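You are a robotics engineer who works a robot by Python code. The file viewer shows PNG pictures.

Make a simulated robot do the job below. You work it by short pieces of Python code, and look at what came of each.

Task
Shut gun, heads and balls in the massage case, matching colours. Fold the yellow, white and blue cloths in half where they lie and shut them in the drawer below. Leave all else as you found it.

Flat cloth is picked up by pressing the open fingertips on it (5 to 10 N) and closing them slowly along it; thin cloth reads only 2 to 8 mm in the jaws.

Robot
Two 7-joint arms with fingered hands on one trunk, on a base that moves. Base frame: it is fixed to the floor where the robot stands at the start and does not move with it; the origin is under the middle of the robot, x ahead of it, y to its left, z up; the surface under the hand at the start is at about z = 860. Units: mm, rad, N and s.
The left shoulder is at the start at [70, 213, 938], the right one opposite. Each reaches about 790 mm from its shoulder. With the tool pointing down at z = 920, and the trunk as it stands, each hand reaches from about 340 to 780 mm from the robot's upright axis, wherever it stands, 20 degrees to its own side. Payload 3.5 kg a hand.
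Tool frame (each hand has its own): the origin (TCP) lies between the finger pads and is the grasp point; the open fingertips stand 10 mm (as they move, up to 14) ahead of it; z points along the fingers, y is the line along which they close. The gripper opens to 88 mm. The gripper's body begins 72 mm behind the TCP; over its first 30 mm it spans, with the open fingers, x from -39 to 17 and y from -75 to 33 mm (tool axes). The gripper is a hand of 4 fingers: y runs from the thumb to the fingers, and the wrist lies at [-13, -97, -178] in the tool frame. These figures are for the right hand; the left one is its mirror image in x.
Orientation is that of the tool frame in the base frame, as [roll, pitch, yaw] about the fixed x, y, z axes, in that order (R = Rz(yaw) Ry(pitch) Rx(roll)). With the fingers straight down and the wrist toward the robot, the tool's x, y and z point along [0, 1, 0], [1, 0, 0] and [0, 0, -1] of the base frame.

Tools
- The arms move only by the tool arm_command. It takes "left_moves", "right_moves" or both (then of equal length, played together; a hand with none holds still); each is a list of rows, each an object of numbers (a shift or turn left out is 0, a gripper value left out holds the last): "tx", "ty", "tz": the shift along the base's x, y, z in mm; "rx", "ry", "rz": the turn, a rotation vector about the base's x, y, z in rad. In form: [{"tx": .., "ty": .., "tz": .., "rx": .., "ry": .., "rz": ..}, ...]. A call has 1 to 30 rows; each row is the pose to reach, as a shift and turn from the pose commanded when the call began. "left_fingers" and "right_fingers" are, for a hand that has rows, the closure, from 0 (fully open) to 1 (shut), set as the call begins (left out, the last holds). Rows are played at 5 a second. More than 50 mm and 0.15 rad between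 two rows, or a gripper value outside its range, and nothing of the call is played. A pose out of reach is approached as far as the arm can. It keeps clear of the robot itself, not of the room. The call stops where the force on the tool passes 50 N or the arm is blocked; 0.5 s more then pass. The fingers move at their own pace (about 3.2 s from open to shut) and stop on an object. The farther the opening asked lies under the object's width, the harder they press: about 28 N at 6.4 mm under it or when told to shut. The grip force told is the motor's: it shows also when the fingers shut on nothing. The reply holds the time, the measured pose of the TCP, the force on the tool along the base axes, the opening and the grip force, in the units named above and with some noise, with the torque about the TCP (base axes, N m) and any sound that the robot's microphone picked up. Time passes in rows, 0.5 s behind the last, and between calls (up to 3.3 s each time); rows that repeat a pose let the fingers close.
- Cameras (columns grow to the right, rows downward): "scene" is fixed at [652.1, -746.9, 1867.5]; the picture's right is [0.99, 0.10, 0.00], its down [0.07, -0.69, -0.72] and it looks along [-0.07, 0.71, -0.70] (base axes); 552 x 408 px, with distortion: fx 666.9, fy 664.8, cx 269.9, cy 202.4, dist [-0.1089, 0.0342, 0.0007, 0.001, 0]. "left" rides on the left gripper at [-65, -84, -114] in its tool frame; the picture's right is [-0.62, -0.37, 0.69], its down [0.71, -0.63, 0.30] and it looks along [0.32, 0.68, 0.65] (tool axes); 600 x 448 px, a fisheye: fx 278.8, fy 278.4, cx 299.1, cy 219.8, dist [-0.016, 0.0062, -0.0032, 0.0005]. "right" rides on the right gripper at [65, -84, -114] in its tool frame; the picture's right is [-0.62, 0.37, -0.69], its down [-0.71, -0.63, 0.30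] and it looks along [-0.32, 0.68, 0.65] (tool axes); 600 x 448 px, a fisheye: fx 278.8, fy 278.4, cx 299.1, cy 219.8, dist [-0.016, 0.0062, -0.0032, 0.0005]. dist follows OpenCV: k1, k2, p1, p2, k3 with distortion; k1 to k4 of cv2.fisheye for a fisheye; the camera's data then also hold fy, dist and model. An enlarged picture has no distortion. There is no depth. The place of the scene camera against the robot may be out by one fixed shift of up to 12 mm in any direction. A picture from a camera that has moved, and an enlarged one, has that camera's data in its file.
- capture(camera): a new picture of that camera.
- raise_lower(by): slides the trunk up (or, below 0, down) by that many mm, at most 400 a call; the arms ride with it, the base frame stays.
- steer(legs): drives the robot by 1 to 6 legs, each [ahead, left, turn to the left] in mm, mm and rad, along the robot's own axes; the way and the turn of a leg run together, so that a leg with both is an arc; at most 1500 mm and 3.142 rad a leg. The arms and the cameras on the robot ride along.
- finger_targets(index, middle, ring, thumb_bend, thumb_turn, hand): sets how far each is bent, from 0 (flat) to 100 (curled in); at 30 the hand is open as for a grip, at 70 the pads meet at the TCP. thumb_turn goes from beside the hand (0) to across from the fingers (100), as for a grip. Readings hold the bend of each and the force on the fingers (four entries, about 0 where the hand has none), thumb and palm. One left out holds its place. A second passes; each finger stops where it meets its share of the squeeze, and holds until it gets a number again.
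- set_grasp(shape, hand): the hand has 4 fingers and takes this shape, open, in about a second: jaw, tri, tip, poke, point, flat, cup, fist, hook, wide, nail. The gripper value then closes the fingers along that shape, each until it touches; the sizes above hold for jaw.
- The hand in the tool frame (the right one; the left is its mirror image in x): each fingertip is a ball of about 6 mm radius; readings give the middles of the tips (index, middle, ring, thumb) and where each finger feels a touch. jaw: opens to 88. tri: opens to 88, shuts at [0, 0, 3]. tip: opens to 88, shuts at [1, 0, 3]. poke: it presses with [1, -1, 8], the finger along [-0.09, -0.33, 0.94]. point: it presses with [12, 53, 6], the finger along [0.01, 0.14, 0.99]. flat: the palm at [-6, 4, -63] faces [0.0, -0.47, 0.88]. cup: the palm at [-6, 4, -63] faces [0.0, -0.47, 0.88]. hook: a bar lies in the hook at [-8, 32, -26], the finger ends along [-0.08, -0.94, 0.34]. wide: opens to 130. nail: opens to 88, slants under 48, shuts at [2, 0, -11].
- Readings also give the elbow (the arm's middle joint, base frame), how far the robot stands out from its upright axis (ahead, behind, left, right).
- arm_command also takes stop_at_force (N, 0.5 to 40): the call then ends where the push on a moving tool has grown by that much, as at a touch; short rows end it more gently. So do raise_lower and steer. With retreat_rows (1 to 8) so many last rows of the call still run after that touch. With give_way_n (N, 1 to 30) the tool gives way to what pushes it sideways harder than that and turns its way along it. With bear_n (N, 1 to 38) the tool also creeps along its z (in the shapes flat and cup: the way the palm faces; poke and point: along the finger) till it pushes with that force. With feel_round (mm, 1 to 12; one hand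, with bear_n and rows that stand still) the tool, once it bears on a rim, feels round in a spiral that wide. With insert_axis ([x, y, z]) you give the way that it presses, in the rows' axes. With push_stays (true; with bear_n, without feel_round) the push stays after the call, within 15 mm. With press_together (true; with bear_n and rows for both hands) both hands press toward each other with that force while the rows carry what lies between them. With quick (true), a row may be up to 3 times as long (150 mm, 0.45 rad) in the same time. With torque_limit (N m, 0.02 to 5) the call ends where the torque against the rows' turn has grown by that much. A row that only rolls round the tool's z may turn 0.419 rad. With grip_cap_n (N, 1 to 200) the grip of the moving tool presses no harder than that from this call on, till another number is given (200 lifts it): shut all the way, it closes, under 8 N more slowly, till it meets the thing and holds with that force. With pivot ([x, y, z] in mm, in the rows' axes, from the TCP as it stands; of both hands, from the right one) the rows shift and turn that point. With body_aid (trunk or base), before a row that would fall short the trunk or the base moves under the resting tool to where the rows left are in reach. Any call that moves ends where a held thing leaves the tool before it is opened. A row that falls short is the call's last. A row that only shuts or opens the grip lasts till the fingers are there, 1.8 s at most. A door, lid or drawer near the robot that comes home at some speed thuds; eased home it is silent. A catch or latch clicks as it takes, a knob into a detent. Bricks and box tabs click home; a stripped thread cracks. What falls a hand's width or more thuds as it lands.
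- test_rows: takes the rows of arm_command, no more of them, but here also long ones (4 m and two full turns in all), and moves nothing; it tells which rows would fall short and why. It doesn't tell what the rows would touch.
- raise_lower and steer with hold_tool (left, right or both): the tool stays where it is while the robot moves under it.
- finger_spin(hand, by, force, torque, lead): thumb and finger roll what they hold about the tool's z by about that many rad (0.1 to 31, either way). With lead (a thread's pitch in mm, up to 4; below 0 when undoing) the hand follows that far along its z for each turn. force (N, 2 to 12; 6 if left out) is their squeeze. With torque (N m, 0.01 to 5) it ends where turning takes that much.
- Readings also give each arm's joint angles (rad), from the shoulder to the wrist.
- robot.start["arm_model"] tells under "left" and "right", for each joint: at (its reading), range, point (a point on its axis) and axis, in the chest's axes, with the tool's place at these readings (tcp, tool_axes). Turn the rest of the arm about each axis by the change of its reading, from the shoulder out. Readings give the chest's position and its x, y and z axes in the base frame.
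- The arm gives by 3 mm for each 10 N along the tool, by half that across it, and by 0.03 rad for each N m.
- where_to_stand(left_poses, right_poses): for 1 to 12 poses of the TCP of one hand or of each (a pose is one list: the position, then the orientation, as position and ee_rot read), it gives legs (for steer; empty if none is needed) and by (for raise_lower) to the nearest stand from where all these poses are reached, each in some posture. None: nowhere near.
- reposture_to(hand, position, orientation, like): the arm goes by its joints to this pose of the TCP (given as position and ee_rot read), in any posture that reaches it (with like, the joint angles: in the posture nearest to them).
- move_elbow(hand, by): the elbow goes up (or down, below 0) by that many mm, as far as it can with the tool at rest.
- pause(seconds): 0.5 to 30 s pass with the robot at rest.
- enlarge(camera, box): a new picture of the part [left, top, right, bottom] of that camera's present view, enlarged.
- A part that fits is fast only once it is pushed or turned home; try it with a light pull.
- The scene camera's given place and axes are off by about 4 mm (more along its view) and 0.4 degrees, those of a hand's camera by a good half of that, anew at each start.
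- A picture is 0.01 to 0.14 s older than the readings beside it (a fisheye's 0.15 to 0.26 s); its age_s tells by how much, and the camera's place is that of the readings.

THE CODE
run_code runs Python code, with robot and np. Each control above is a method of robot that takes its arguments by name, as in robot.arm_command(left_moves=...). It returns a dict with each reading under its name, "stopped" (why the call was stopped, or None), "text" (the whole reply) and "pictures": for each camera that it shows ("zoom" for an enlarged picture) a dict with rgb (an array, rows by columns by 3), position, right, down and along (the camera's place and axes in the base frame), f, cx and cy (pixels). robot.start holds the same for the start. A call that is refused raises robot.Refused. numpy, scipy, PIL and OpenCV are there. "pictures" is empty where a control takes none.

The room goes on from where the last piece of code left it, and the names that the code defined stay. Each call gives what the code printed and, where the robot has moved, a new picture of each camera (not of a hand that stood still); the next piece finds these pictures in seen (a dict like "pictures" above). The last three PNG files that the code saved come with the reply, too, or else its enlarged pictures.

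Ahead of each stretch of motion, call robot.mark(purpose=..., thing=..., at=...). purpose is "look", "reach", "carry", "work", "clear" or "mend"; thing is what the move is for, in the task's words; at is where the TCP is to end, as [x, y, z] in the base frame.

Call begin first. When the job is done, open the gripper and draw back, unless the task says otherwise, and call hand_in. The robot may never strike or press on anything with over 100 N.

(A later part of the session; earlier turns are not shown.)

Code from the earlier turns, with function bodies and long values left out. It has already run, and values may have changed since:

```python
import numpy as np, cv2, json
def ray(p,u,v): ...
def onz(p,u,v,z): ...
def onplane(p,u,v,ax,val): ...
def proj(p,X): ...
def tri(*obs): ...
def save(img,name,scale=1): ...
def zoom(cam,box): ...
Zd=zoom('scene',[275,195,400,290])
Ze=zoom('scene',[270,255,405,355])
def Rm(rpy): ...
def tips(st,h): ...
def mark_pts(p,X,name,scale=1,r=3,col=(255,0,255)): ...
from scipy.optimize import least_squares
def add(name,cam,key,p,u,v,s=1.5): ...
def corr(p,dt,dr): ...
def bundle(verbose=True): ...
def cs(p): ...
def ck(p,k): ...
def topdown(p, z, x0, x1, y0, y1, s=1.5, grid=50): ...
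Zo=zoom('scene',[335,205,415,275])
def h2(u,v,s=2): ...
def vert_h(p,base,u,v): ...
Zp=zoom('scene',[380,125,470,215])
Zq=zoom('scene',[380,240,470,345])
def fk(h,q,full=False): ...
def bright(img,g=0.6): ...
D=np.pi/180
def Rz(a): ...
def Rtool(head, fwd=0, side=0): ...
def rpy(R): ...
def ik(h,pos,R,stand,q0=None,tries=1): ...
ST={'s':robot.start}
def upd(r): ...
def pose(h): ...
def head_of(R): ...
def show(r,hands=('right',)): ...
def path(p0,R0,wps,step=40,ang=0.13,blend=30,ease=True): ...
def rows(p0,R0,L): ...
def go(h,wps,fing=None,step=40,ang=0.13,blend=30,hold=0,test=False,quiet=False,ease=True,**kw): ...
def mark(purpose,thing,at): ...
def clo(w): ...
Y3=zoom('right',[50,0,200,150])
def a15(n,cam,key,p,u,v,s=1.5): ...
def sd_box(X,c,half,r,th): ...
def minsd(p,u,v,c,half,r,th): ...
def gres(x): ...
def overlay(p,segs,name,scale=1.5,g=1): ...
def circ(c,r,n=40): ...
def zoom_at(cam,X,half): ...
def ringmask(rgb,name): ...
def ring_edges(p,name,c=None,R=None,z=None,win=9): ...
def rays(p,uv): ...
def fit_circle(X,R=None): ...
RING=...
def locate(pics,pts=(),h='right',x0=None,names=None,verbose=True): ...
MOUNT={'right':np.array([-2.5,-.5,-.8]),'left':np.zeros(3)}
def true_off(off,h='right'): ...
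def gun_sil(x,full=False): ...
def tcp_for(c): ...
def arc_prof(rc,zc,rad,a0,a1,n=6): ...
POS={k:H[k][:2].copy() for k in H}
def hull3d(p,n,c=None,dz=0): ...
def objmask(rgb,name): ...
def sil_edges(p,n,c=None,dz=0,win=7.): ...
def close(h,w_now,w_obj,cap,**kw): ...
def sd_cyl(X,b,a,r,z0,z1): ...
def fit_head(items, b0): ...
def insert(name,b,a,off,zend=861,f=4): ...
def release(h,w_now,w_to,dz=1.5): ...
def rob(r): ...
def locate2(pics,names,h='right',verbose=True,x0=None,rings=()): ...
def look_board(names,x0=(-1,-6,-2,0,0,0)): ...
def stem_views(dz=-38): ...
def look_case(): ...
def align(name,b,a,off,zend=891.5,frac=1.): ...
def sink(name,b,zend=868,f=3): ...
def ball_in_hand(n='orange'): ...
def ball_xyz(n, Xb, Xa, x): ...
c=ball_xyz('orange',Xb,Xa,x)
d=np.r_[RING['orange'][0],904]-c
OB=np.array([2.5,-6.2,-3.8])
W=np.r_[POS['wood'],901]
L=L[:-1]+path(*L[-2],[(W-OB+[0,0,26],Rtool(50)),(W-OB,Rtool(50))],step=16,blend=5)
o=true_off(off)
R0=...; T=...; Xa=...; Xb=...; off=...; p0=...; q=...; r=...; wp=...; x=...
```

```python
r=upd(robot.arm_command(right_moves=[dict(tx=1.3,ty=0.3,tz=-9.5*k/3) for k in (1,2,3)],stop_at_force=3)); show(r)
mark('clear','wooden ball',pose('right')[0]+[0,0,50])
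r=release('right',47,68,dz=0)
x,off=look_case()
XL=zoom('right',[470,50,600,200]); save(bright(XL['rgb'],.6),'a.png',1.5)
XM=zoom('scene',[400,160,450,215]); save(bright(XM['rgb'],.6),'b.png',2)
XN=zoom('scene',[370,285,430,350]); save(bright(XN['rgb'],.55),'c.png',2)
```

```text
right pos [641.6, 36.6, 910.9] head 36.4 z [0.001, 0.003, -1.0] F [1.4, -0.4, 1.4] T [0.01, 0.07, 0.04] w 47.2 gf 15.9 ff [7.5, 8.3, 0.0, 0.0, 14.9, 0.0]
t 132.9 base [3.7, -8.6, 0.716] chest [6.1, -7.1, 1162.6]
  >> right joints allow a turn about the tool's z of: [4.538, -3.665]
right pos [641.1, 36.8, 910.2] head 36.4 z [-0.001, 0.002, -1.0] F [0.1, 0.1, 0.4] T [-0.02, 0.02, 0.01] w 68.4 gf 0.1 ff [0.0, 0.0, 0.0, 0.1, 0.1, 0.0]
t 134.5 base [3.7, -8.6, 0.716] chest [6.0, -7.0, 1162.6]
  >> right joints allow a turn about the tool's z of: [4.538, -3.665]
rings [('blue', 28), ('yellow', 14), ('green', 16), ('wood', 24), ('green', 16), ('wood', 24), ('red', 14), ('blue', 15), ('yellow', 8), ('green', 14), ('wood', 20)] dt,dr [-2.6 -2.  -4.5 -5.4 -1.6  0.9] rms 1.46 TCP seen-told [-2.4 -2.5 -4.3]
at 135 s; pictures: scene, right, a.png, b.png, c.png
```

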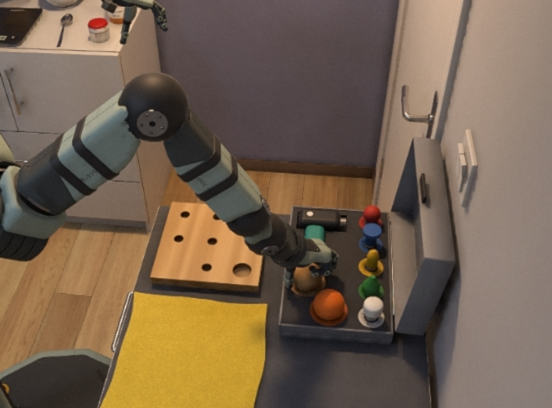

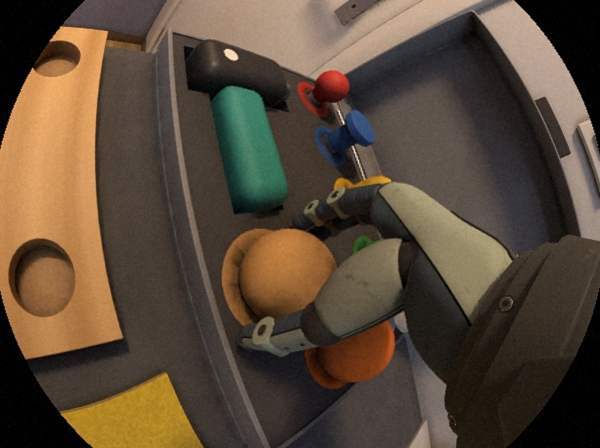

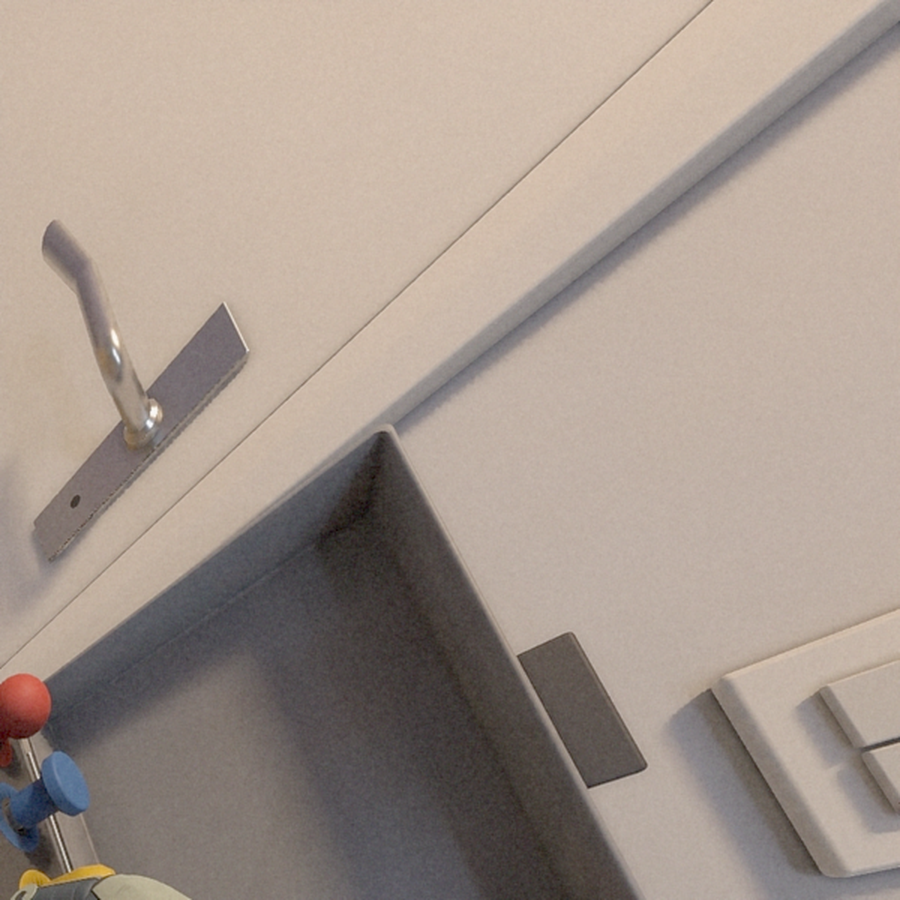

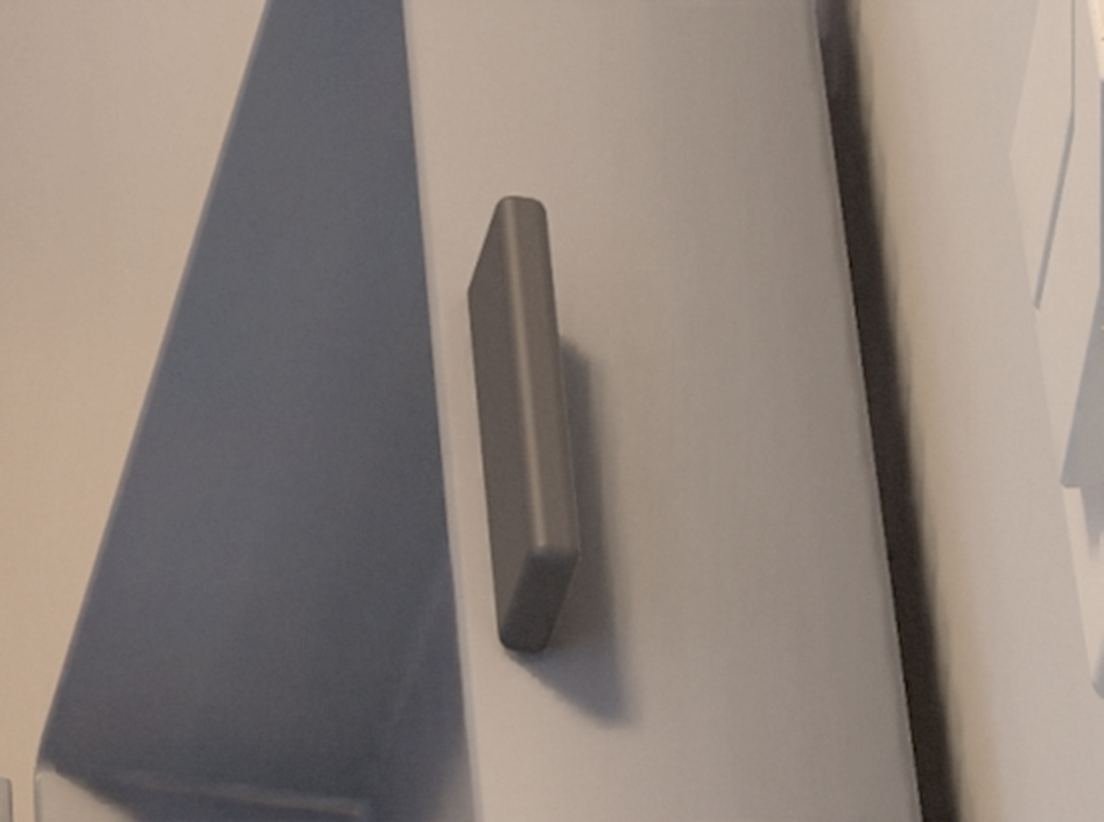

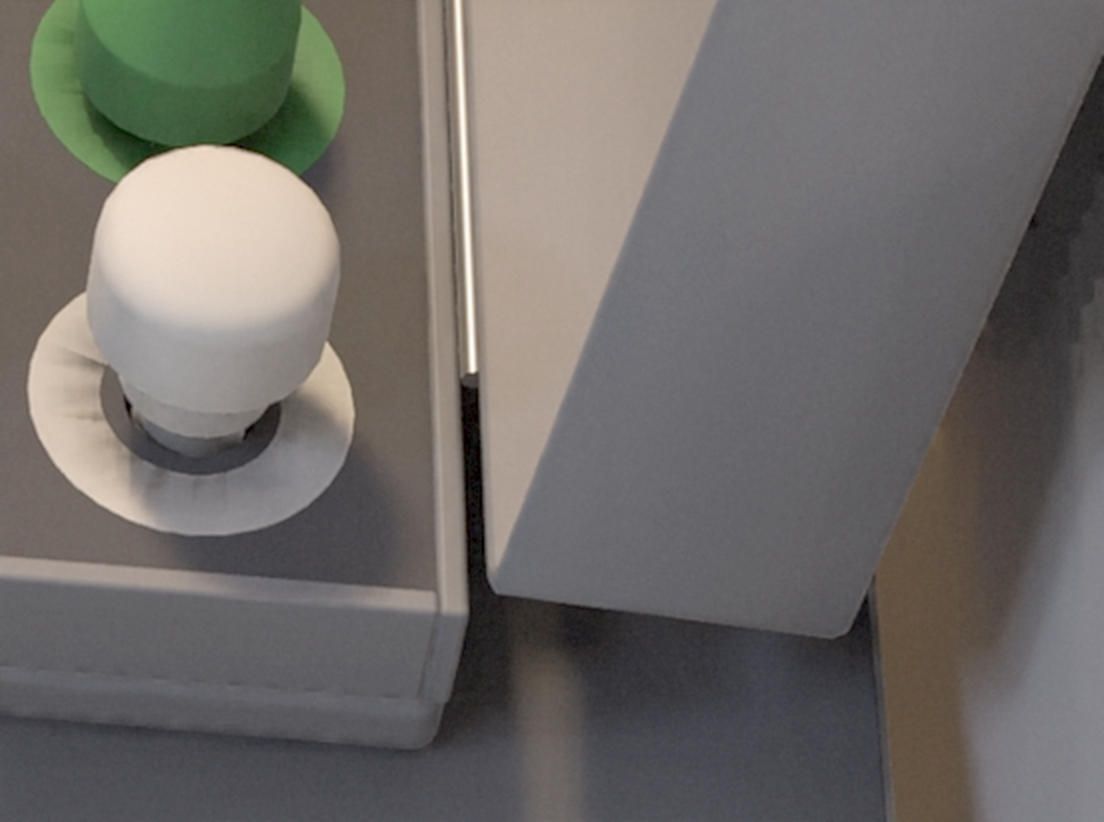

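```python
xl=corr(XL,x[:3],x[3:]/1000); xm=cs(XM); xn=cs(XN); y3=ck(Y3,'R1')
print('tab top inner far',tri((xl,*h2(572,632,1.5)),(xm,*h2(502,199)),(y3,*h2(786,253,1.5))))
print('tab top inner near',tri((xl,*h2(648,768,1.5)),(xm,*h2(533,549)),(y3,*h2(861,372,1.5))))
print('lid corner far',tri((xl,*h2(388,426,1.5)),(cs(Zp),*h2(443,112)),(y3,*h2(585,4,1.5))))
for uv in [(533,549),(579,553),(501,645),(543,652)]: print('tab near face',onplane(xm,*h2(*uv),1,49))
print('case rim near corners',onz(xn,*h2(467,603),891.5),onz(cs(Ze),36,283,891.5), 'far',onz(cs(Zd),79,46,891.5))
for uv in [(492,592),(848,636)]: print('lid base',onplane(xn,*h2(*uv),1,-69))
q=cs(Zq)
for uv in [(541,140),(785,172)]: print('lid top',onplane(q,*h2(*uv),1,-69))
for zz in (890,892,894): print('hinge pin',onz(xn,*h2(470,380),zz),onz(cs(Zo),*h2(731,237),zz))
for uv in [(886,170),(1030,370),(870,615)]: print('switch',onplane(cs(Zp),*h2(*uv),0,862),onplane(cs(Zp),*h2(*uv),0,872))
```

```text
tab top inner far (array([ 822.2,  107.7, 1107.1]), [0.5, 0.3, 0.3])
tab top inner near (array([ 822.2,   49.3, 1107.4]), [0.6, 0.4, 0.8])
lid corner far (array([ 816.5,  225.7, 1090.6]), [0.2, 0.1, 0.2])
tab near face [ 821.8   49.  1107.8]
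tab near face [ 826.8   49.  1107.7]
tab near face [ 820.6   49.  1093. ]
tab near face [ 825.3   49.  1092.4]
case rim near corners [796.4 -69.5 891.5] [597.9 -70.6 891.5] far [597.5 226.3 891.5]
lid base [799.5 -69.  893.8]
lid base [848.8 -69.  890.4]
lid top [ 817.5  -69.  1091.3]
lid top [ 865.4  -69.  1087.2]
hinge pin [798.2 -30.4 890. ] [798.  191.4 890. ]
hinge pin [797.9 -31.9 892. ] [797.7 189.5 892. ]
hinge pin [797.6 -33.4 894. ] [797.4 187.5 894. ]
switch [ 862.    54.3 1218.3] [ 872.    93.1 1187.6]
switch [ 862.   -54.  1268.3] [ 872.   -20.4 1240. ]
switch [ 862.    -6.  1173.3] [ 872.    29.8 1140.3]
at 135 s; pictures: none, as the robot has not moved
```

```python
HG=np.array([798.,84.,891.5])
def lidpt(al,s,n): a=al*D; return HG+s*np.array([-np.cos(a),0,np.sin(a)])+n*np.array([np.sin(a),0,np.cos(a)])
def lidpose(al,th,s,n,tip=(0,0,3.)):
    R=Rtool(0,th); return lidpt(al,s,n)-R@np.array(tip),R
OL=np.array([1.5,-5.5,-6.])
p0,R0=pose('right')
G0,RG0=lidpose(95.2,10,212,7.1)
print(G0)
arc=[(lambda pr:(pr[0]-OL,pr[1]))(lidpose(al,np.interp(al,[0,55,95.2],[47,35,10]),211,7)) for al in np.linspace(95.2,0,10)]
go('right',[(p0+[0,0,60],R0),([740,70,1120],Rtool(5,10)),(G0-OL+[0,0,28],RG0)]+arc,test=True)
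mark('clear','wooden ball',p0+[0,0,55])
r=go('right',[(p0+[0,0,55],R0)],step=35)
mark('reach','lid of the massage case',G0-OL)
r=upd(robot.set_grasp(shape='jaw',hand='right')); show(r)
Xb=zoom('scene',[275,195,410,335]); q=cs(Xb); overlay(q,[hull3d(q,n,RING[n][0],4.3) for n in ('yellow','red','white','green','blue')]+[hull3d(q,n,RING[n][0],5.8) for n in ('orange','wood')],'b.png',2,.7)
```

```text
[ 823.8   84.  1104.9]
19 rows: right hand would fall short: row 18, 19 (row 18: the arm would meet the robot's body; short by 13.0 mm and 0.017 rad; another posture of the arm reaches the last pose; with body_aid the robot looks for a place from which the rows are in reach)
right fingertips at the last pose, as now bent (base frame): [[612.0, 97.0, 934.0], [612.0, 82.0, 934.0], [544.0, 69.0, 934.0], [557.0, 90.0, 874.0]]
right pos [641.6, 37.1, 964.9] head 36.4 z [-0.001, 0.002, -1.0] F [0.1, -0.3, 0.1] T [0.04, 0.02, 0.01] w 68.4 gf 0.1 ff [0.0, 0.0, 0.0, 0.1, 0.0, 0.0]
t 135.6 base [3.7, -8.6, 0.716] chest [6.1, -7.0, 1162.6]
  >> right joints allow a turn about the tool's z of: [4.538, -1.745]
right pos [641.4, 36.9, 964.7] head 36.4 z [-0.001, 0.002, -1.0] F [0.1, -0.1, 0.3] T [0.01, 0.03, 0.01] w 88.0 gf 0.0 ff [0.0, 0.0, 0.0, 0.0, 0.0, 0.0]
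t 136.5 base [3.7, -8.6, 0.716] chest [5.9, -7.0, 1162.6]
at 136 s; pictures: scene, right, b.png
```

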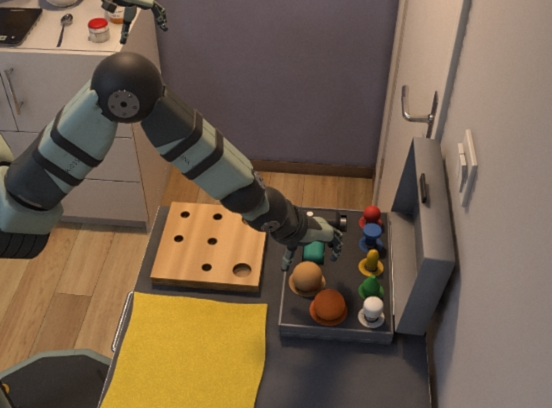

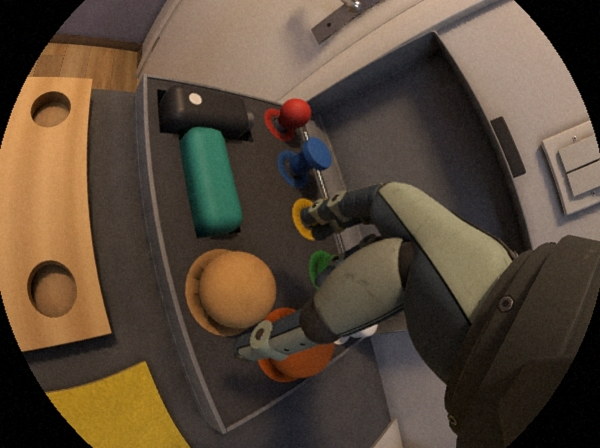

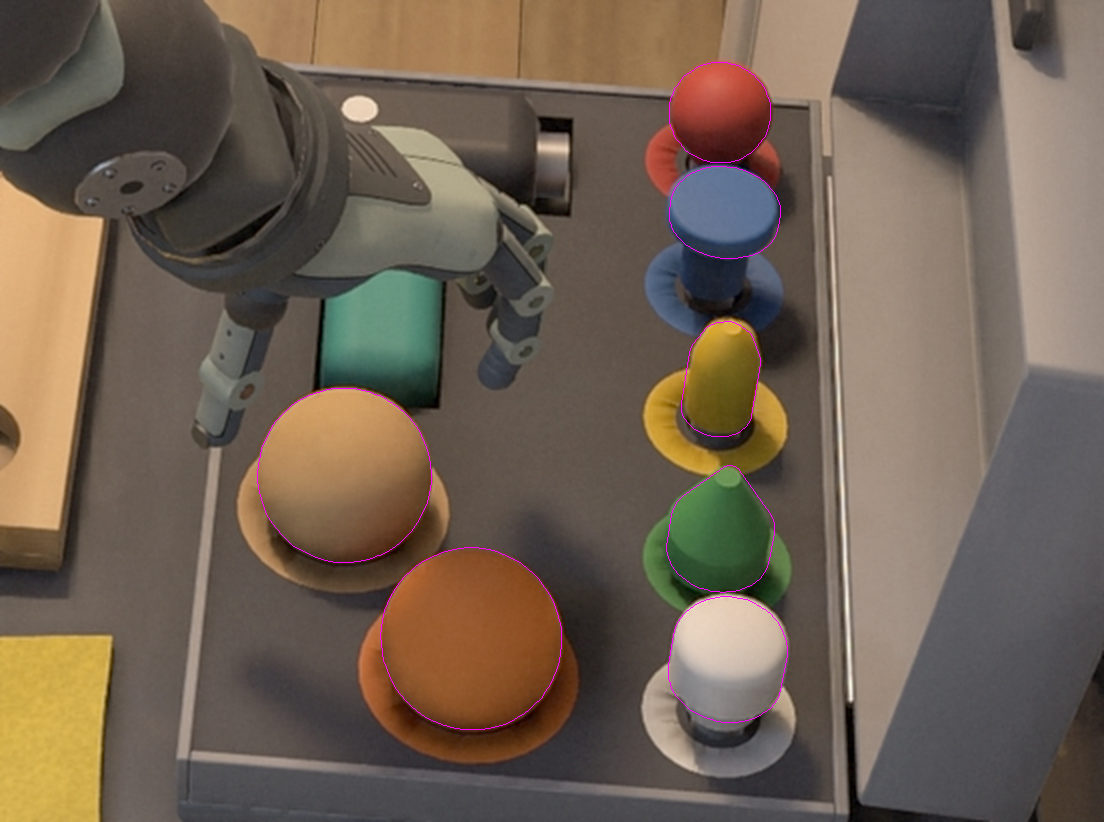

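```python
THUMB=np.array([0,-14,3.])
def lidpose2(al,th,hd,s,n,tip):
    R=Rtool(hd,th); return lidpt(al,s,n)-R@np.array(tip)-OL,R
p0,R0=pose('right')
def arc2(als,hde=25,the=46): return [lidpose2(al,np.interp(al,[0,55,95.2],[the,35,10]),np.interp(al,[0,55],[hde,0]),210.5,-2.2,THUMB) for al in als]
pre=[([740,70,1120],Rtool(5,10)),(G0-OL+[0,0,28],RG0)]
for hde in (15,25,35):
    print(hde); go('right',pre+arc2(np.linspace(95.2,-1.5,10),hde),test=True)
```

```text
15
18 rows: right hand would fall short: row 17, 18 (row 17: the arm would meet the robot's body; short by 20.0 mm and 0.035 rad; another posture of the arm reaches the last pose; with body_aid the robot looks for a place from which the rows are in reach)
right fingertips at the last pose, as now bent (base frame): [[626.0, 105.0, 937.0], [631.0, 92.0, 935.0], [629.0, 76.0, 931.0], [560.0, 83.0, 866.0]]
25
18 rows: right hand would fall short: row 17, 18 (row 17: joint 2, 5 at its end (1 is at the shoulder); short by 38.0 mm and 0.087 rad; another posture of the arm reaches the last pose; with body_aid the robot looks for a place from which the rows are in reach)
right fingertips at the last pose, as now bent (base frame): [[623.0, 112.0, 937.0], [630.0, 100.0, 935.0], [630.0, 84.0, 931.0], [562.0, 78.0, 866.0]]
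35
18 rows: right hand would fall short: row 16, 17, 18 (row 16: joint 2, 5 at its end (1 is at the shoulder); short by 13.0 mm and 0.035 rad; another posture of the arm reaches the last pose; with body_aid the robot looks for a place from which the rows are in reach)
right fingertips at the last pose, as now bent (base frame): [[618.0, 118.0, 937.0], [627.0, 107.0, 935.0], [631.0, 91.0, 931.0], [564.0, 74.0, 866.0]]
at 136 s; pictures: scene
```

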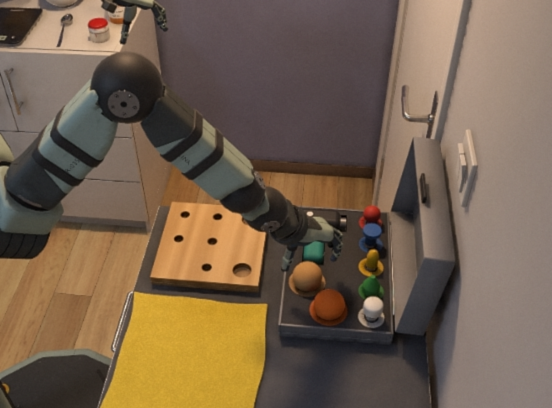

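```python
print(ST['s']['right_joint angles'],ST['s']['right_elbow'])
for dz in (60,110,160):
    for hde in (0,15):
        print(dz,hde,end=' '); go('right',[(p+[0,0,dz],R) for p,R in pre+arc2(np.linspace(95.2,-1.5,10),hde)],test=True)
```

```text
[2.513, 0.257, -0.487, 1.92, -0.349, 0.056, -0.337] [394.2, -67.1, 1376.1]
60 0 Traceback (most recent call last):
  File "code77", line 5, in <module>
    print(dz,hde,end=' '); go('right',[(p+[0,0,dz],R) for p,R in pre+arc2(np.linspace(95.2,-1.5,10),hde)],test=True)
                           ~~^^^^^^^^^^^^^^^^^^^^^^^^^^^^^^^^^^^^^^^^^^^^^^^^^^^^^^^^^^^^^^^^^^^^^^^^^^^^^^^^^^^^^^^
  File "code17", line 55, in go
    p0,R0=pose(h); L=path(p0,R0,wps,step,ang,blend,ease); L+= [L[-1]]*hold
                     ~~~~^^^^^^^^^^^^^^^^^^^^^^^^^^^^^^^
  File "code17", line 26, in path
    L=np.linalg.norm(P[i+1]-P[i]); A=np.linalg.norm(Rot.from_matrix(Rs[i+1]@Rs[i].T).as_rotvec())
                     ~~~~~~^~~~~
ValueError: operands could not be broadcast together with shapes (6,) (3,)
at 136 s; pictures: none, as the robot has not moved
```

```python
for dz in (60,110,160):
    for hde in (0,15):
        print(dz,hde,end=' '); go('right',[(np.array(p)+[0,0,dz],R) for p,R in pre+arc2(np.linspace(95.2,-1.5,10),hde)],test=True)
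```

```text
60 0 19 rows: every row is in reach
right fingertips at the last pose, as now bent (base frame): [[629.0, 94.0, 997.0], [630.0, 80.0, 995.0], [624.0, 65.0, 991.0], [559.0, 90.0, 926.0]]
60 15 19 rows: right hand would fall short: row 18, 19 (row 18: the arm would meet the robot's body; short by 5.0 mm and 0.0 rad; another posture of the arm reaches the last pose; with body_aid the robot looks for a place from which the rows are in reach)
right fingertips at the last pose, as now bent (base frame): [[626.0, 105.0, 997.0], [631.0, 92.0, 995.0], [629.0, 76.0, 991.0], [560.0, 83.0, 926.0]]
110 0 20 rows: every row is in reach
right fingertips at the last pose, as now bent (base frame): [[629.0, 94.0, 1047.0], [630.0, 80.0, 1045.0], [624.0, 65.0, 1041.0], [559.0, 90.0, 976.0]]
110 15 20 rows: every row is in reach
right fingertips at the last pose, as now bent (base frame): [[626.0, 105.0, 1047.0], [631.0, 92.0, 1045.0], [629.0, 76.0, 1041.0], [560.0, 83.0, 976.0]]
160 0 22 rows: right hand would fall short: row 11, 12 (row 11: the arm is stretched; short by 9.0 mm and 0.0 rad; another posture of the arm reaches the last pose; with body_aid the robot looks for a place from which the rows are in reach)
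right fingertips at the last pose, as now bent (base frame): [[629.0, 94.0, 1097.0], [630.0, 80.0, 1095.0], [624.0, 65.0, 1091.0], [559.0, 90.0, 1026.0]]
160 15 22 rows: right hand would fall short: row 11, 12 (row 11: the arm is stretched; short by 9.0 mm and 0.0 rad; another posture of the arm reaches the last pose; with body_aid the robot looks for a place from which the rows are in reach)
right fingertips at the last pose, as now bent (base frame): [[626.0, 105.0, 1097.0], [631.0, 92.0, 1095.0], [629.0, 76.0, 1091.0], [560.0, 83.0, 1026.0]]
at 136 s; pictures: scene
```

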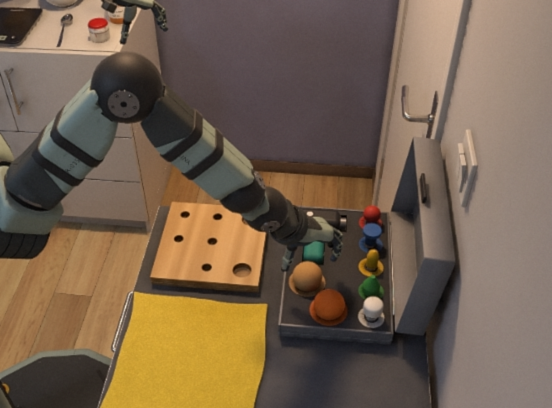

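```python
mark('reach','lid of the massage case',G0-OL)
r=upd(robot.raise_lower(by=-90,hold_tool='right')); show(r)
wp=[([715,65,1100],Rtool(10,10)),(G0-OL+[-25,0,36],RG0),(G0-OL+[0,0,24],RG0)]
go('right',wp+arc2(np.linspace(95.2,-1.5,10),5),test=True)
r=go('right',wp,fing=clo(16),step=22,ang=.08,grip_cap_n=6); print(r['right_fingertips'],r['right_joint angles'])
def lid_views(al):
    P,R=pose('right'); A=zoom_at('right',P+R@[0,0,15],70); B=zoom_at('scene',P+R@[0,0,10],36)
    tab=np.array([lidpt(al,s,n)+[0,y-84,0] for s,n,y in [(201.5,4.3,49),(217.3,4.3,49),(217.3,10,49),(217.3,10,108),(217.3,4.3,108),(217.3,4.3,49),(217.3,4.3,108),(201.5,4.3,108)]])
    T=tips(ST['s'],'right')+OL
    overlay(corr(A,OL-R@MOUNT['right'],np.zeros(3)),[tab]+list(T),'a.png',1.5,.6); overlay(cs(B),[tab]+list(T),'b.png',1.8,.6); return A,B
LA,LB=lid_views(95.2)
```

```text
right pos [641.2, 37.1, 965.4] head 36.4 z [0.001, -0.002, -1.0] F [0.2, -0.3, 0.3] T [0.02, 0.04, 0.03] w 88.0 gf 0.1 ff [0.0, 0.1, 0.0, 0.0, 0.0, 0.1]
t 138.3 base [3.7, -8.6, 0.716] chest [5.6, -7.1, 1072.4]
18 rows: every row is in reach
right fingertips at the last pose, as now bent (base frame): [[629.0, 98.0, 936.0], [631.0, 84.0, 935.0], [631.0, 70.0, 938.0], [559.0, 87.0, 865.0]]
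right pos [821.8, 89.6, 1134.6] head -0.2 z [0.174, 0.007, -0.985] F [0.1, -0.1, 0.3] T [0.02, 0.03, 0.01] w 16.8 gf 0.1 ff [0.0, 0.0, 0.0, 0.0, 0.0, 0.0]
t 142.3 base [3.7, -8.6, 0.716] chest [6.0, -6.8, 1072.8]
  >> right joints allow a turn about the tool's z of: [0.349, -0.698]
[[4.8, 14.4, 2.6], [-8.8, 14.7, 2.5], [-23.0, 13.9, -0.8], [-0.3, -14.9, 2.1]] [2.274, 0.176, -0.464, 0.623, 0.049, -0.878, 0.339]
at 142 s; pictures: scene, right, left, a.png, b.png
```

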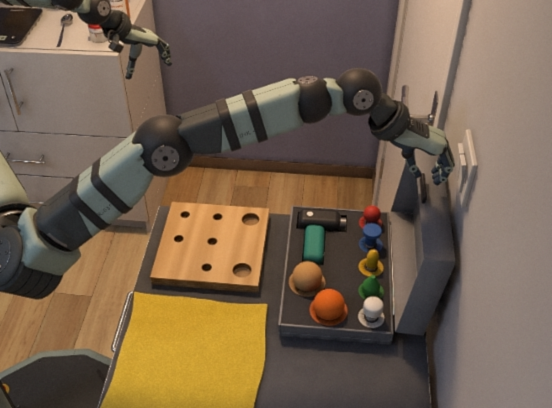

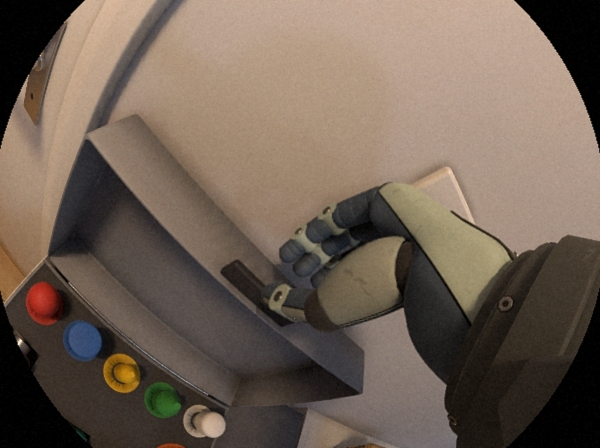

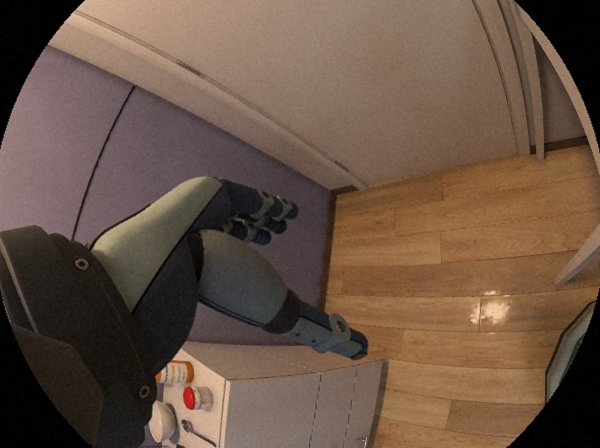

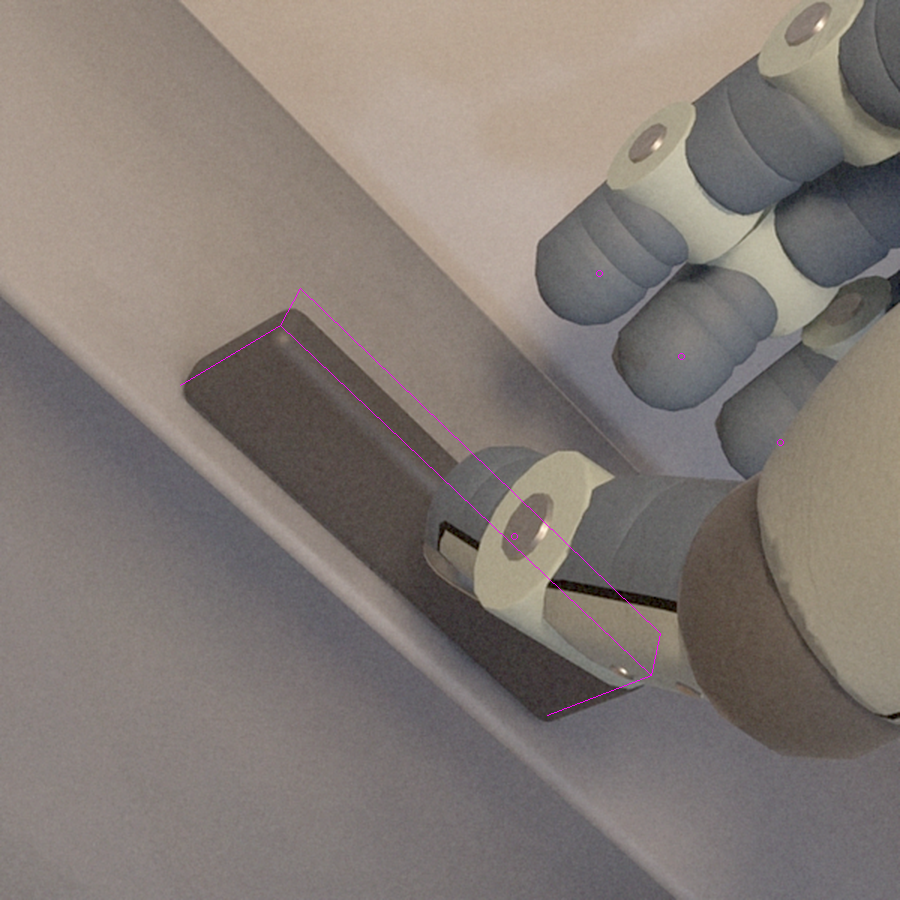

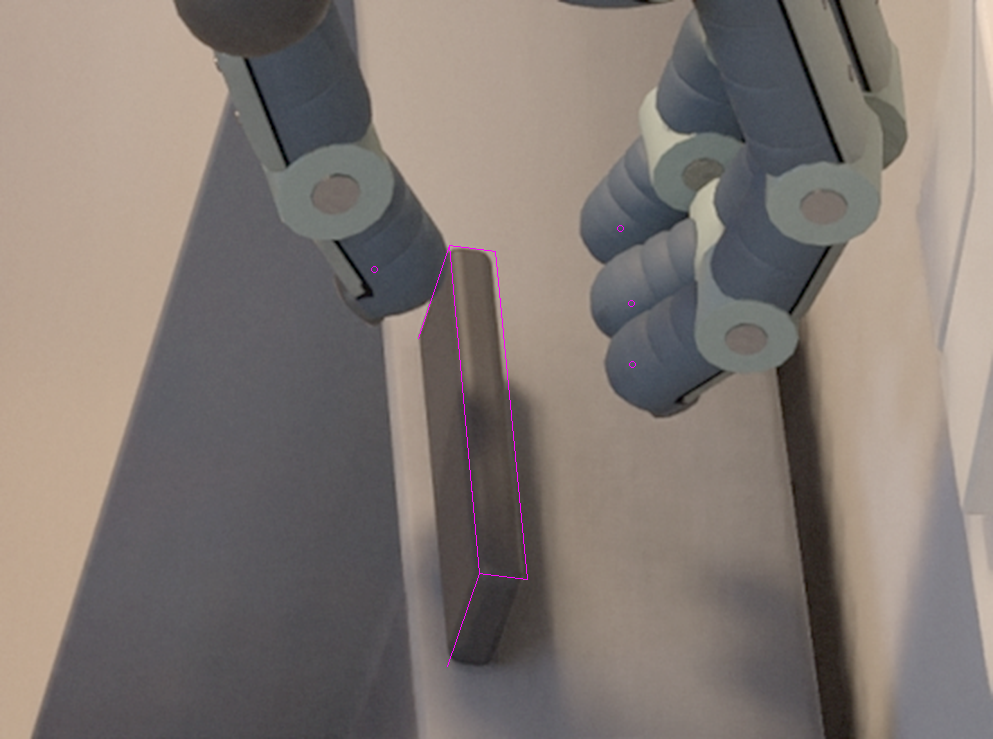

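```python
OL=np.array([3.3,-5.5,-6.])
mark('reach','lid of the massage case',G0-OL)
r=go('right',[(G0-OL,RG0)],step=8,stop_at_force=4,ease=False)
if not r['stopped']:
    als=np.linspace(95.2,52,13)[1:]
    L=[lidpose2(al,np.interp(al,[52,95.2],[37,10]),0,np.interp(al,[52,95.2],[211,212]),7.1,(0,0,3.)) for al in als]
    mark('work','lid of the massage case',L[-1][0])
    p0,R0=pose('right')
    r=upd(robot.arm_command(right_moves=rows(p0,R0,L))); show(r); print(r['right_fingertips'])
    LA,LB=lid_views(52)
```

```text
right pos [820.2, 89.4, 1110.4] head 0.0 z [0.174, -0.002, -0.985] F [0.1, -0.2, 0.4] T [0.03, 0.05, 0.02] w 16.8 gf 0.0 ff [0.0, 0.0, 0.0, 0.0, 0.0, 0.0]
t 143.6 base [3.7, -8.6, 0.716] chest [6.1, -6.7, 1072.8]
  >> right joints allow a turn about the tool's z of: [0.349, -0.698]
right pos [668.9, 89.0, 1071.4] head 0.2 z [0.601, -0.002, -0.799] F [-0.5, 0.3, 0.1] T [0.0, -0.02, -0.03] w 17.6 gf 0.0 ff [0.0, 0.0, 0.1, 0.0, 0.1, 0.0]
t 147.1 base [3.7, -8.6, 0.716] chest [5.2, -6.7, 1072.7]
  >> right joints allow a turn about the tool's z of: [3.316, -4.189]
[[4.8, 14.4, 2.6], [-8.8, 14.7, 2.5], [-22.5, 14.1, 1.4], [-0.3, -14.9, 2.1]]
at 147 s; pictures: scene, right, a.png, b.png
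```

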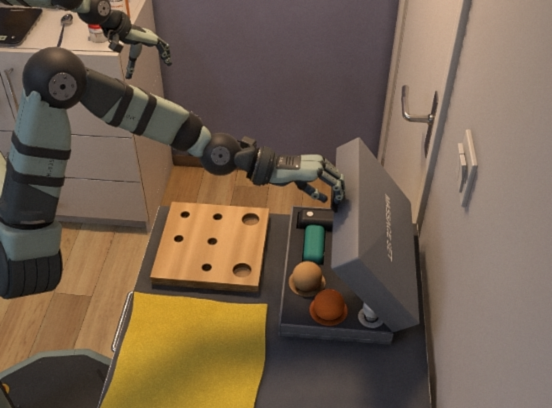

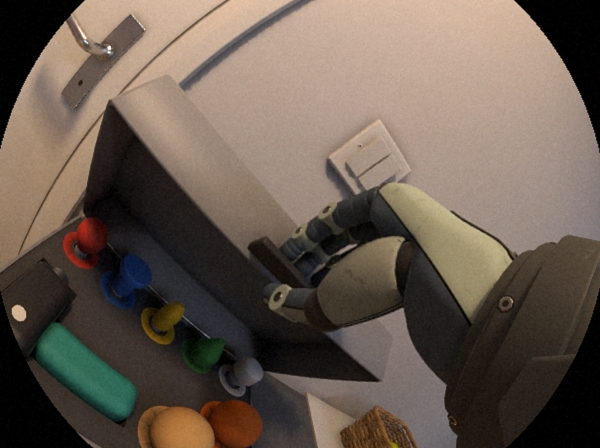

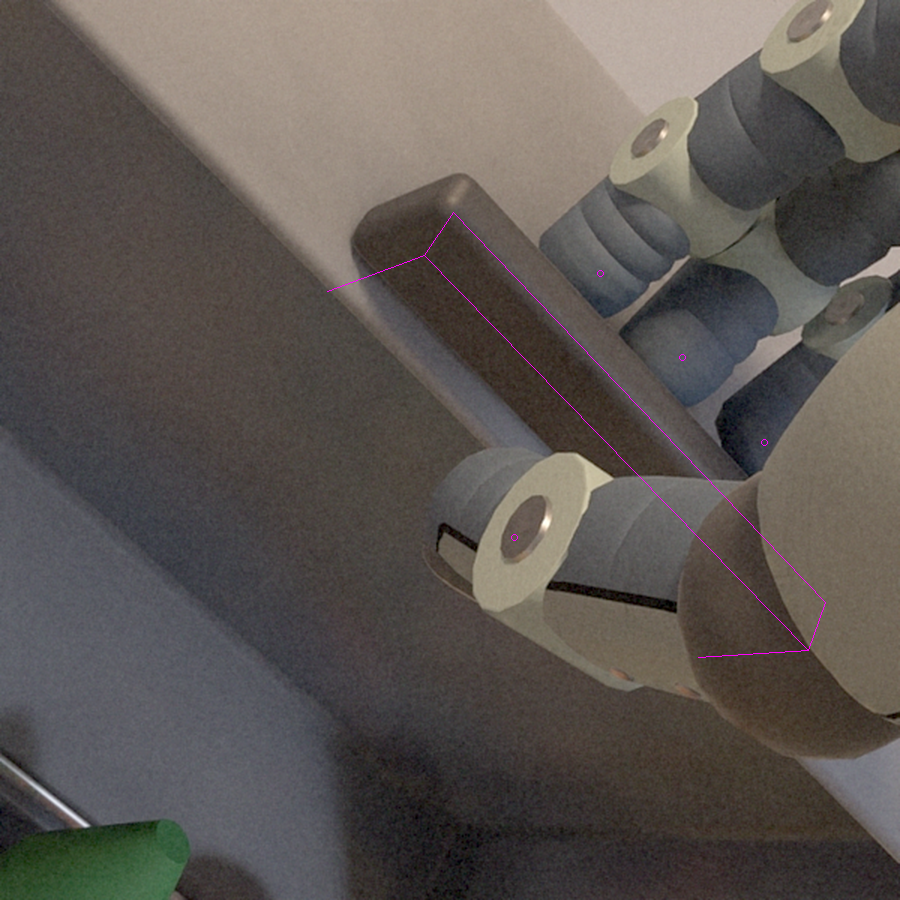

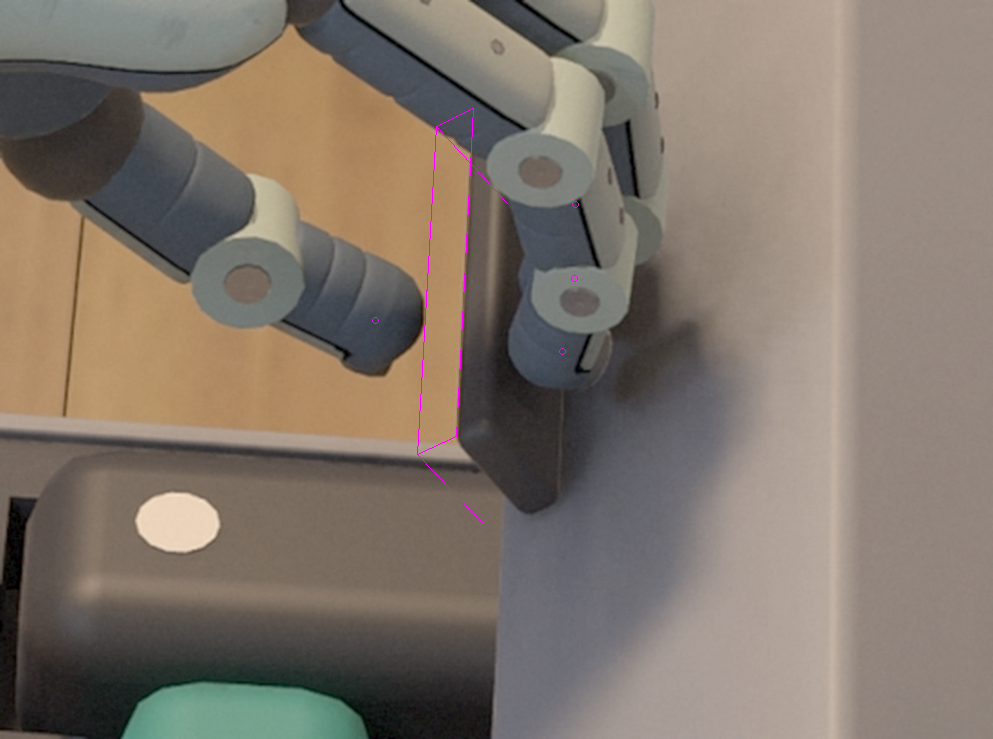

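```python
FING=np.array([0,14.5,2.5])
OL=np.array([3.0,-5.5,-6.])
def fpose(al): return lidpose2(al,np.interp(al,[0,30,53.5],[48,48,37]),0,np.interp(al,[0,20,53.5],[214,211.5,211]),16.5,FING)
L=[fpose(al) for al in np.linspace(53.5,22,9)[1:]]
mark('work','lid of the massage case',fpose(0)[0])
p0,R0=pose('right')
print(robot.test_rows(right_moves=rows(p0,R0,L+[fpose(10),fpose(-1)]))['text'])
r=upd(robot.arm_command(right_moves=rows(p0,R0,L))); show(r); print(r['right_fingertips'],r['right_joint angles'])
LA,LB=lid_views(22)
```

```text
right hand would fall short: row 9, 10 (row 9: the arm would meet the robot's body; short by 15.0 mm and 0.0 rad; the last pose is in reach with the trunk moved by -100.0 mm; with body_aid the robot looks for a place from which the rows are in reach)
right fingertips at the last pose, as now bent (base frame): [[581.0, 95.0, 909.0], [581.0, 81.0, 909.0], [580.0, 67.0, 911.0], [561.0, 90.0, 888.0]]
right pos [592.9, 90.3, 982.9] head -0.6 z [0.743, 0.004, -0.669] F [-1.4, 0.5, 0.2] T [-0.01, 0.01, -0.07] w 17.6 gf 0.0 ff [0.0, 0.0, 0.0, 0.0, 0.6, 0.1]
t 149.3 base [3.7, -8.6, 0.716] chest [4.6, -6.5, 1072.7]
  >> right joints allow a turn about the tool's z of: [2.967, -0.524]
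[[4.8, 14.4, 2.6], [-8.8, 14.7, 2.5], [-22.5, 14.1, 1.4], [-0.2, -15.3, 2.9]] [2.388, -0.284, 0.194, 2.3, 1.377, 0.508, 1.478]
at 150 s; pictures: scene, right, a.png, b.png
```

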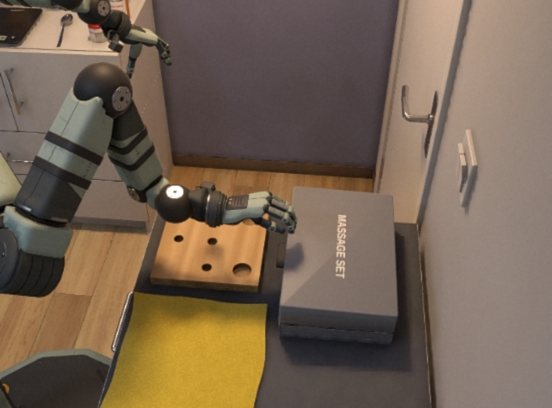

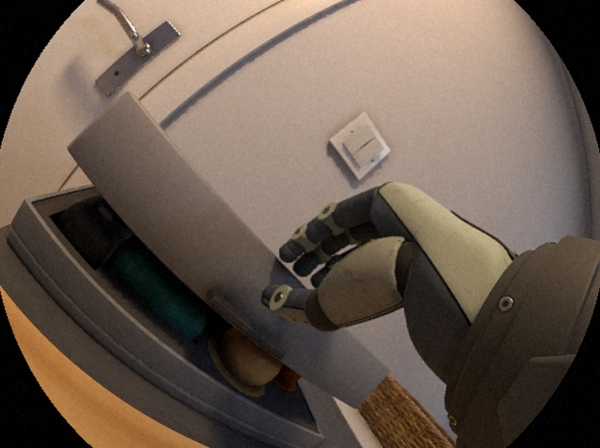

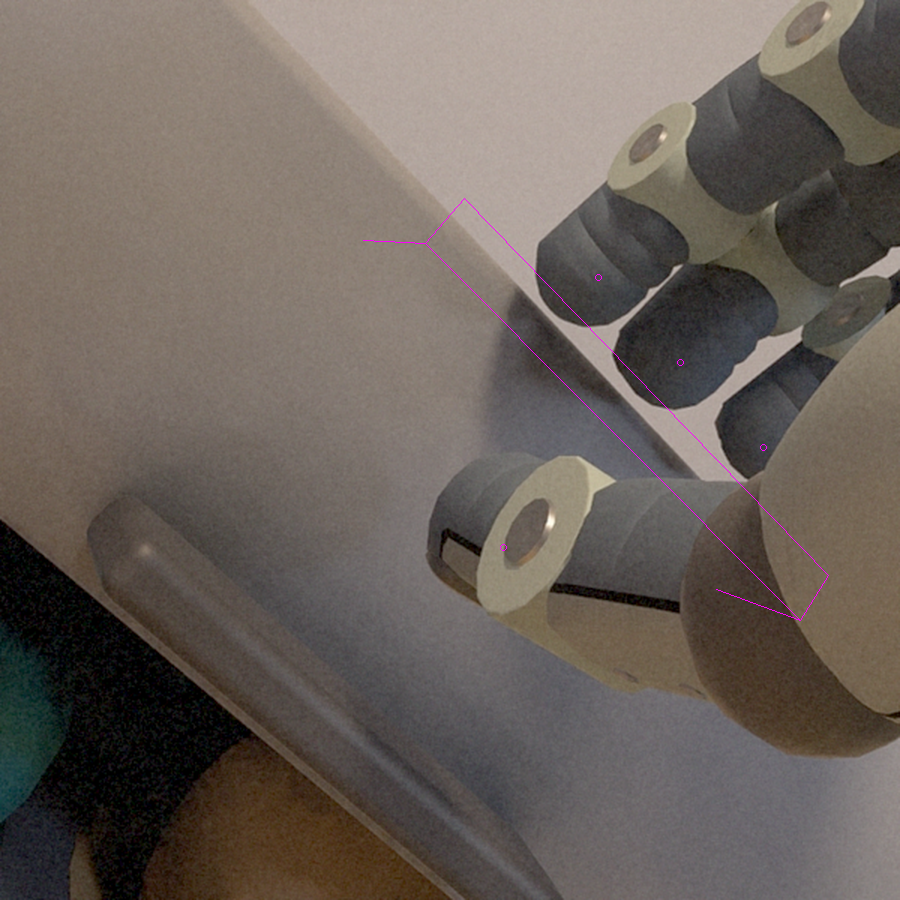

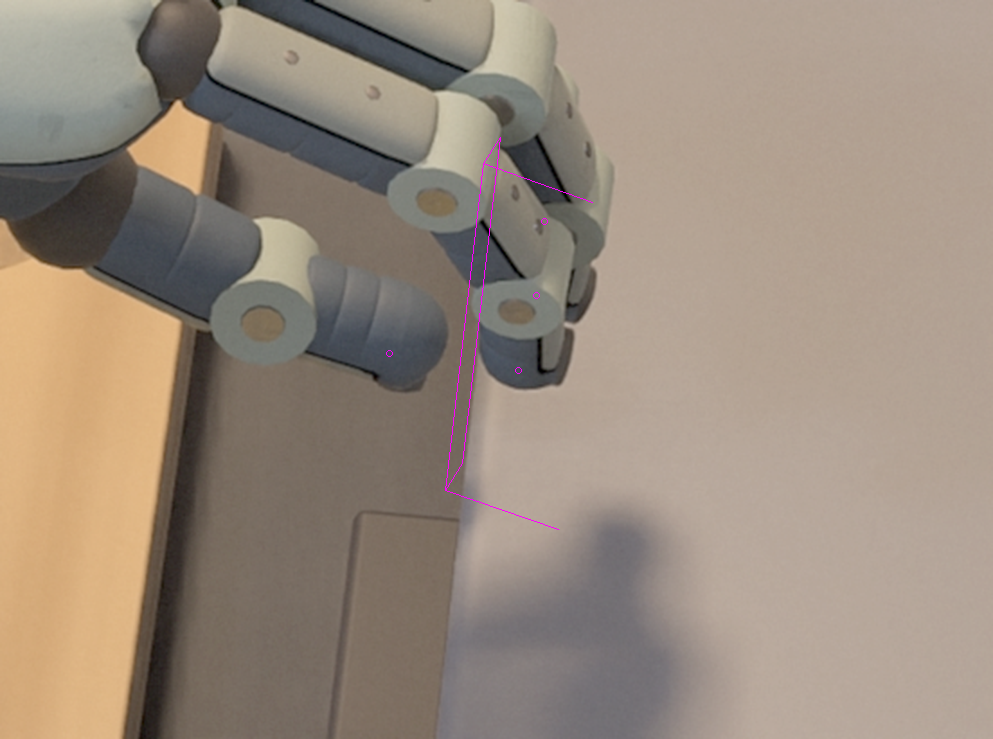

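```python
c=robot.capture(camera='right'); print(c['text']); save(c['pictures']['right']['rgb'],'a.png',1.6)
XA=zoom('scene',[255,175,425,350]); save(bright(XA['rgb'],.6),'b.png',2)
XB=zoom('right',[0,170,330,448]); save(bright(XB['rgb'],.55),'c.png',1.6)
print(XA.get('age_s'),r['text'])
```

```text
taken
0.101 t: 149.3
left_position: [247.9, 496.4, 1028.7]
left_ee_rot: [-3.133, -0.002, 2.288]
left_ft_force: [0.1, -0.4, 0.0]
left_torque: [0.04, 0.01, 0.03]
left_grip_width: 87.6
left_gripper_force: 0.1
left_shape: jaw
left_bend: [30.0, 30.0, 30.0, 30.0, 97.0]
left_finger forces: [0.0, 0.0, 0.0, 0.0, 0.0, 0.0]
left_fingertips: [[-5.3, 48.9, 1.9], [8.5, 50.8, 3.1], [23.0, 50.5, -0.3], [-0.9, -49.7, 0.7]]
left_joint angles: [2.63, 0.675, 0.827, 1.908, 1.03, -0.157, -0.421]
left_elbow: [-92.1, 414.0, 1275.9]
right_position: [592.9, 90.3, 982.9]
right_ee_rot: [2.304, -0.008, 1.569]
right_ft_force: [-1.4, 0.5, 0.2]
right_torque: [-0.01, 0.01, -0.07]
right_grip_width: 17.6
right_gripper_force: 0.0
right_shape: jaw
right_bend: [63.0, 63.0, 62.0, 62.0, 100.0]
right_finger forces: [0.0, 0.0, 0.0, 0.0, 0.6, 0.1]
right_fingertips: [[4.8, 14.4, 2.6], [-8.8, 14.7, 2.5], [-22.5, 14.1, 1.4], [-0.2, -15.3, 2.9]]
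right_touch: [-, -, -, [0.4, -12.8, 7.6]]
right_joint angles: [2.388, -0.284, 0.194, 2.3, 1.377, 0.508, 1.478]
right_elbow: [299.0, 83.0, 1259.1]
right joints allow a turn about the tool's z of: [2.967, -0.524]
trunk travel left (down, up): [-636.0, 204.0]
robot x, y, heading: [3.7, -8.6, 0.716]
stands out: [580.0, 260.0, 460.0, 350.0]
chest position: [4.6, -6.5, 1072.7]
chest axes: [[0.7537, 0.6572, -0.0028], [-0.6572, 0.7537, -0.0009], [0.0015, 0.0025, 1.0]]
at 150 s; pictures: a.png, b.png, c.png
```

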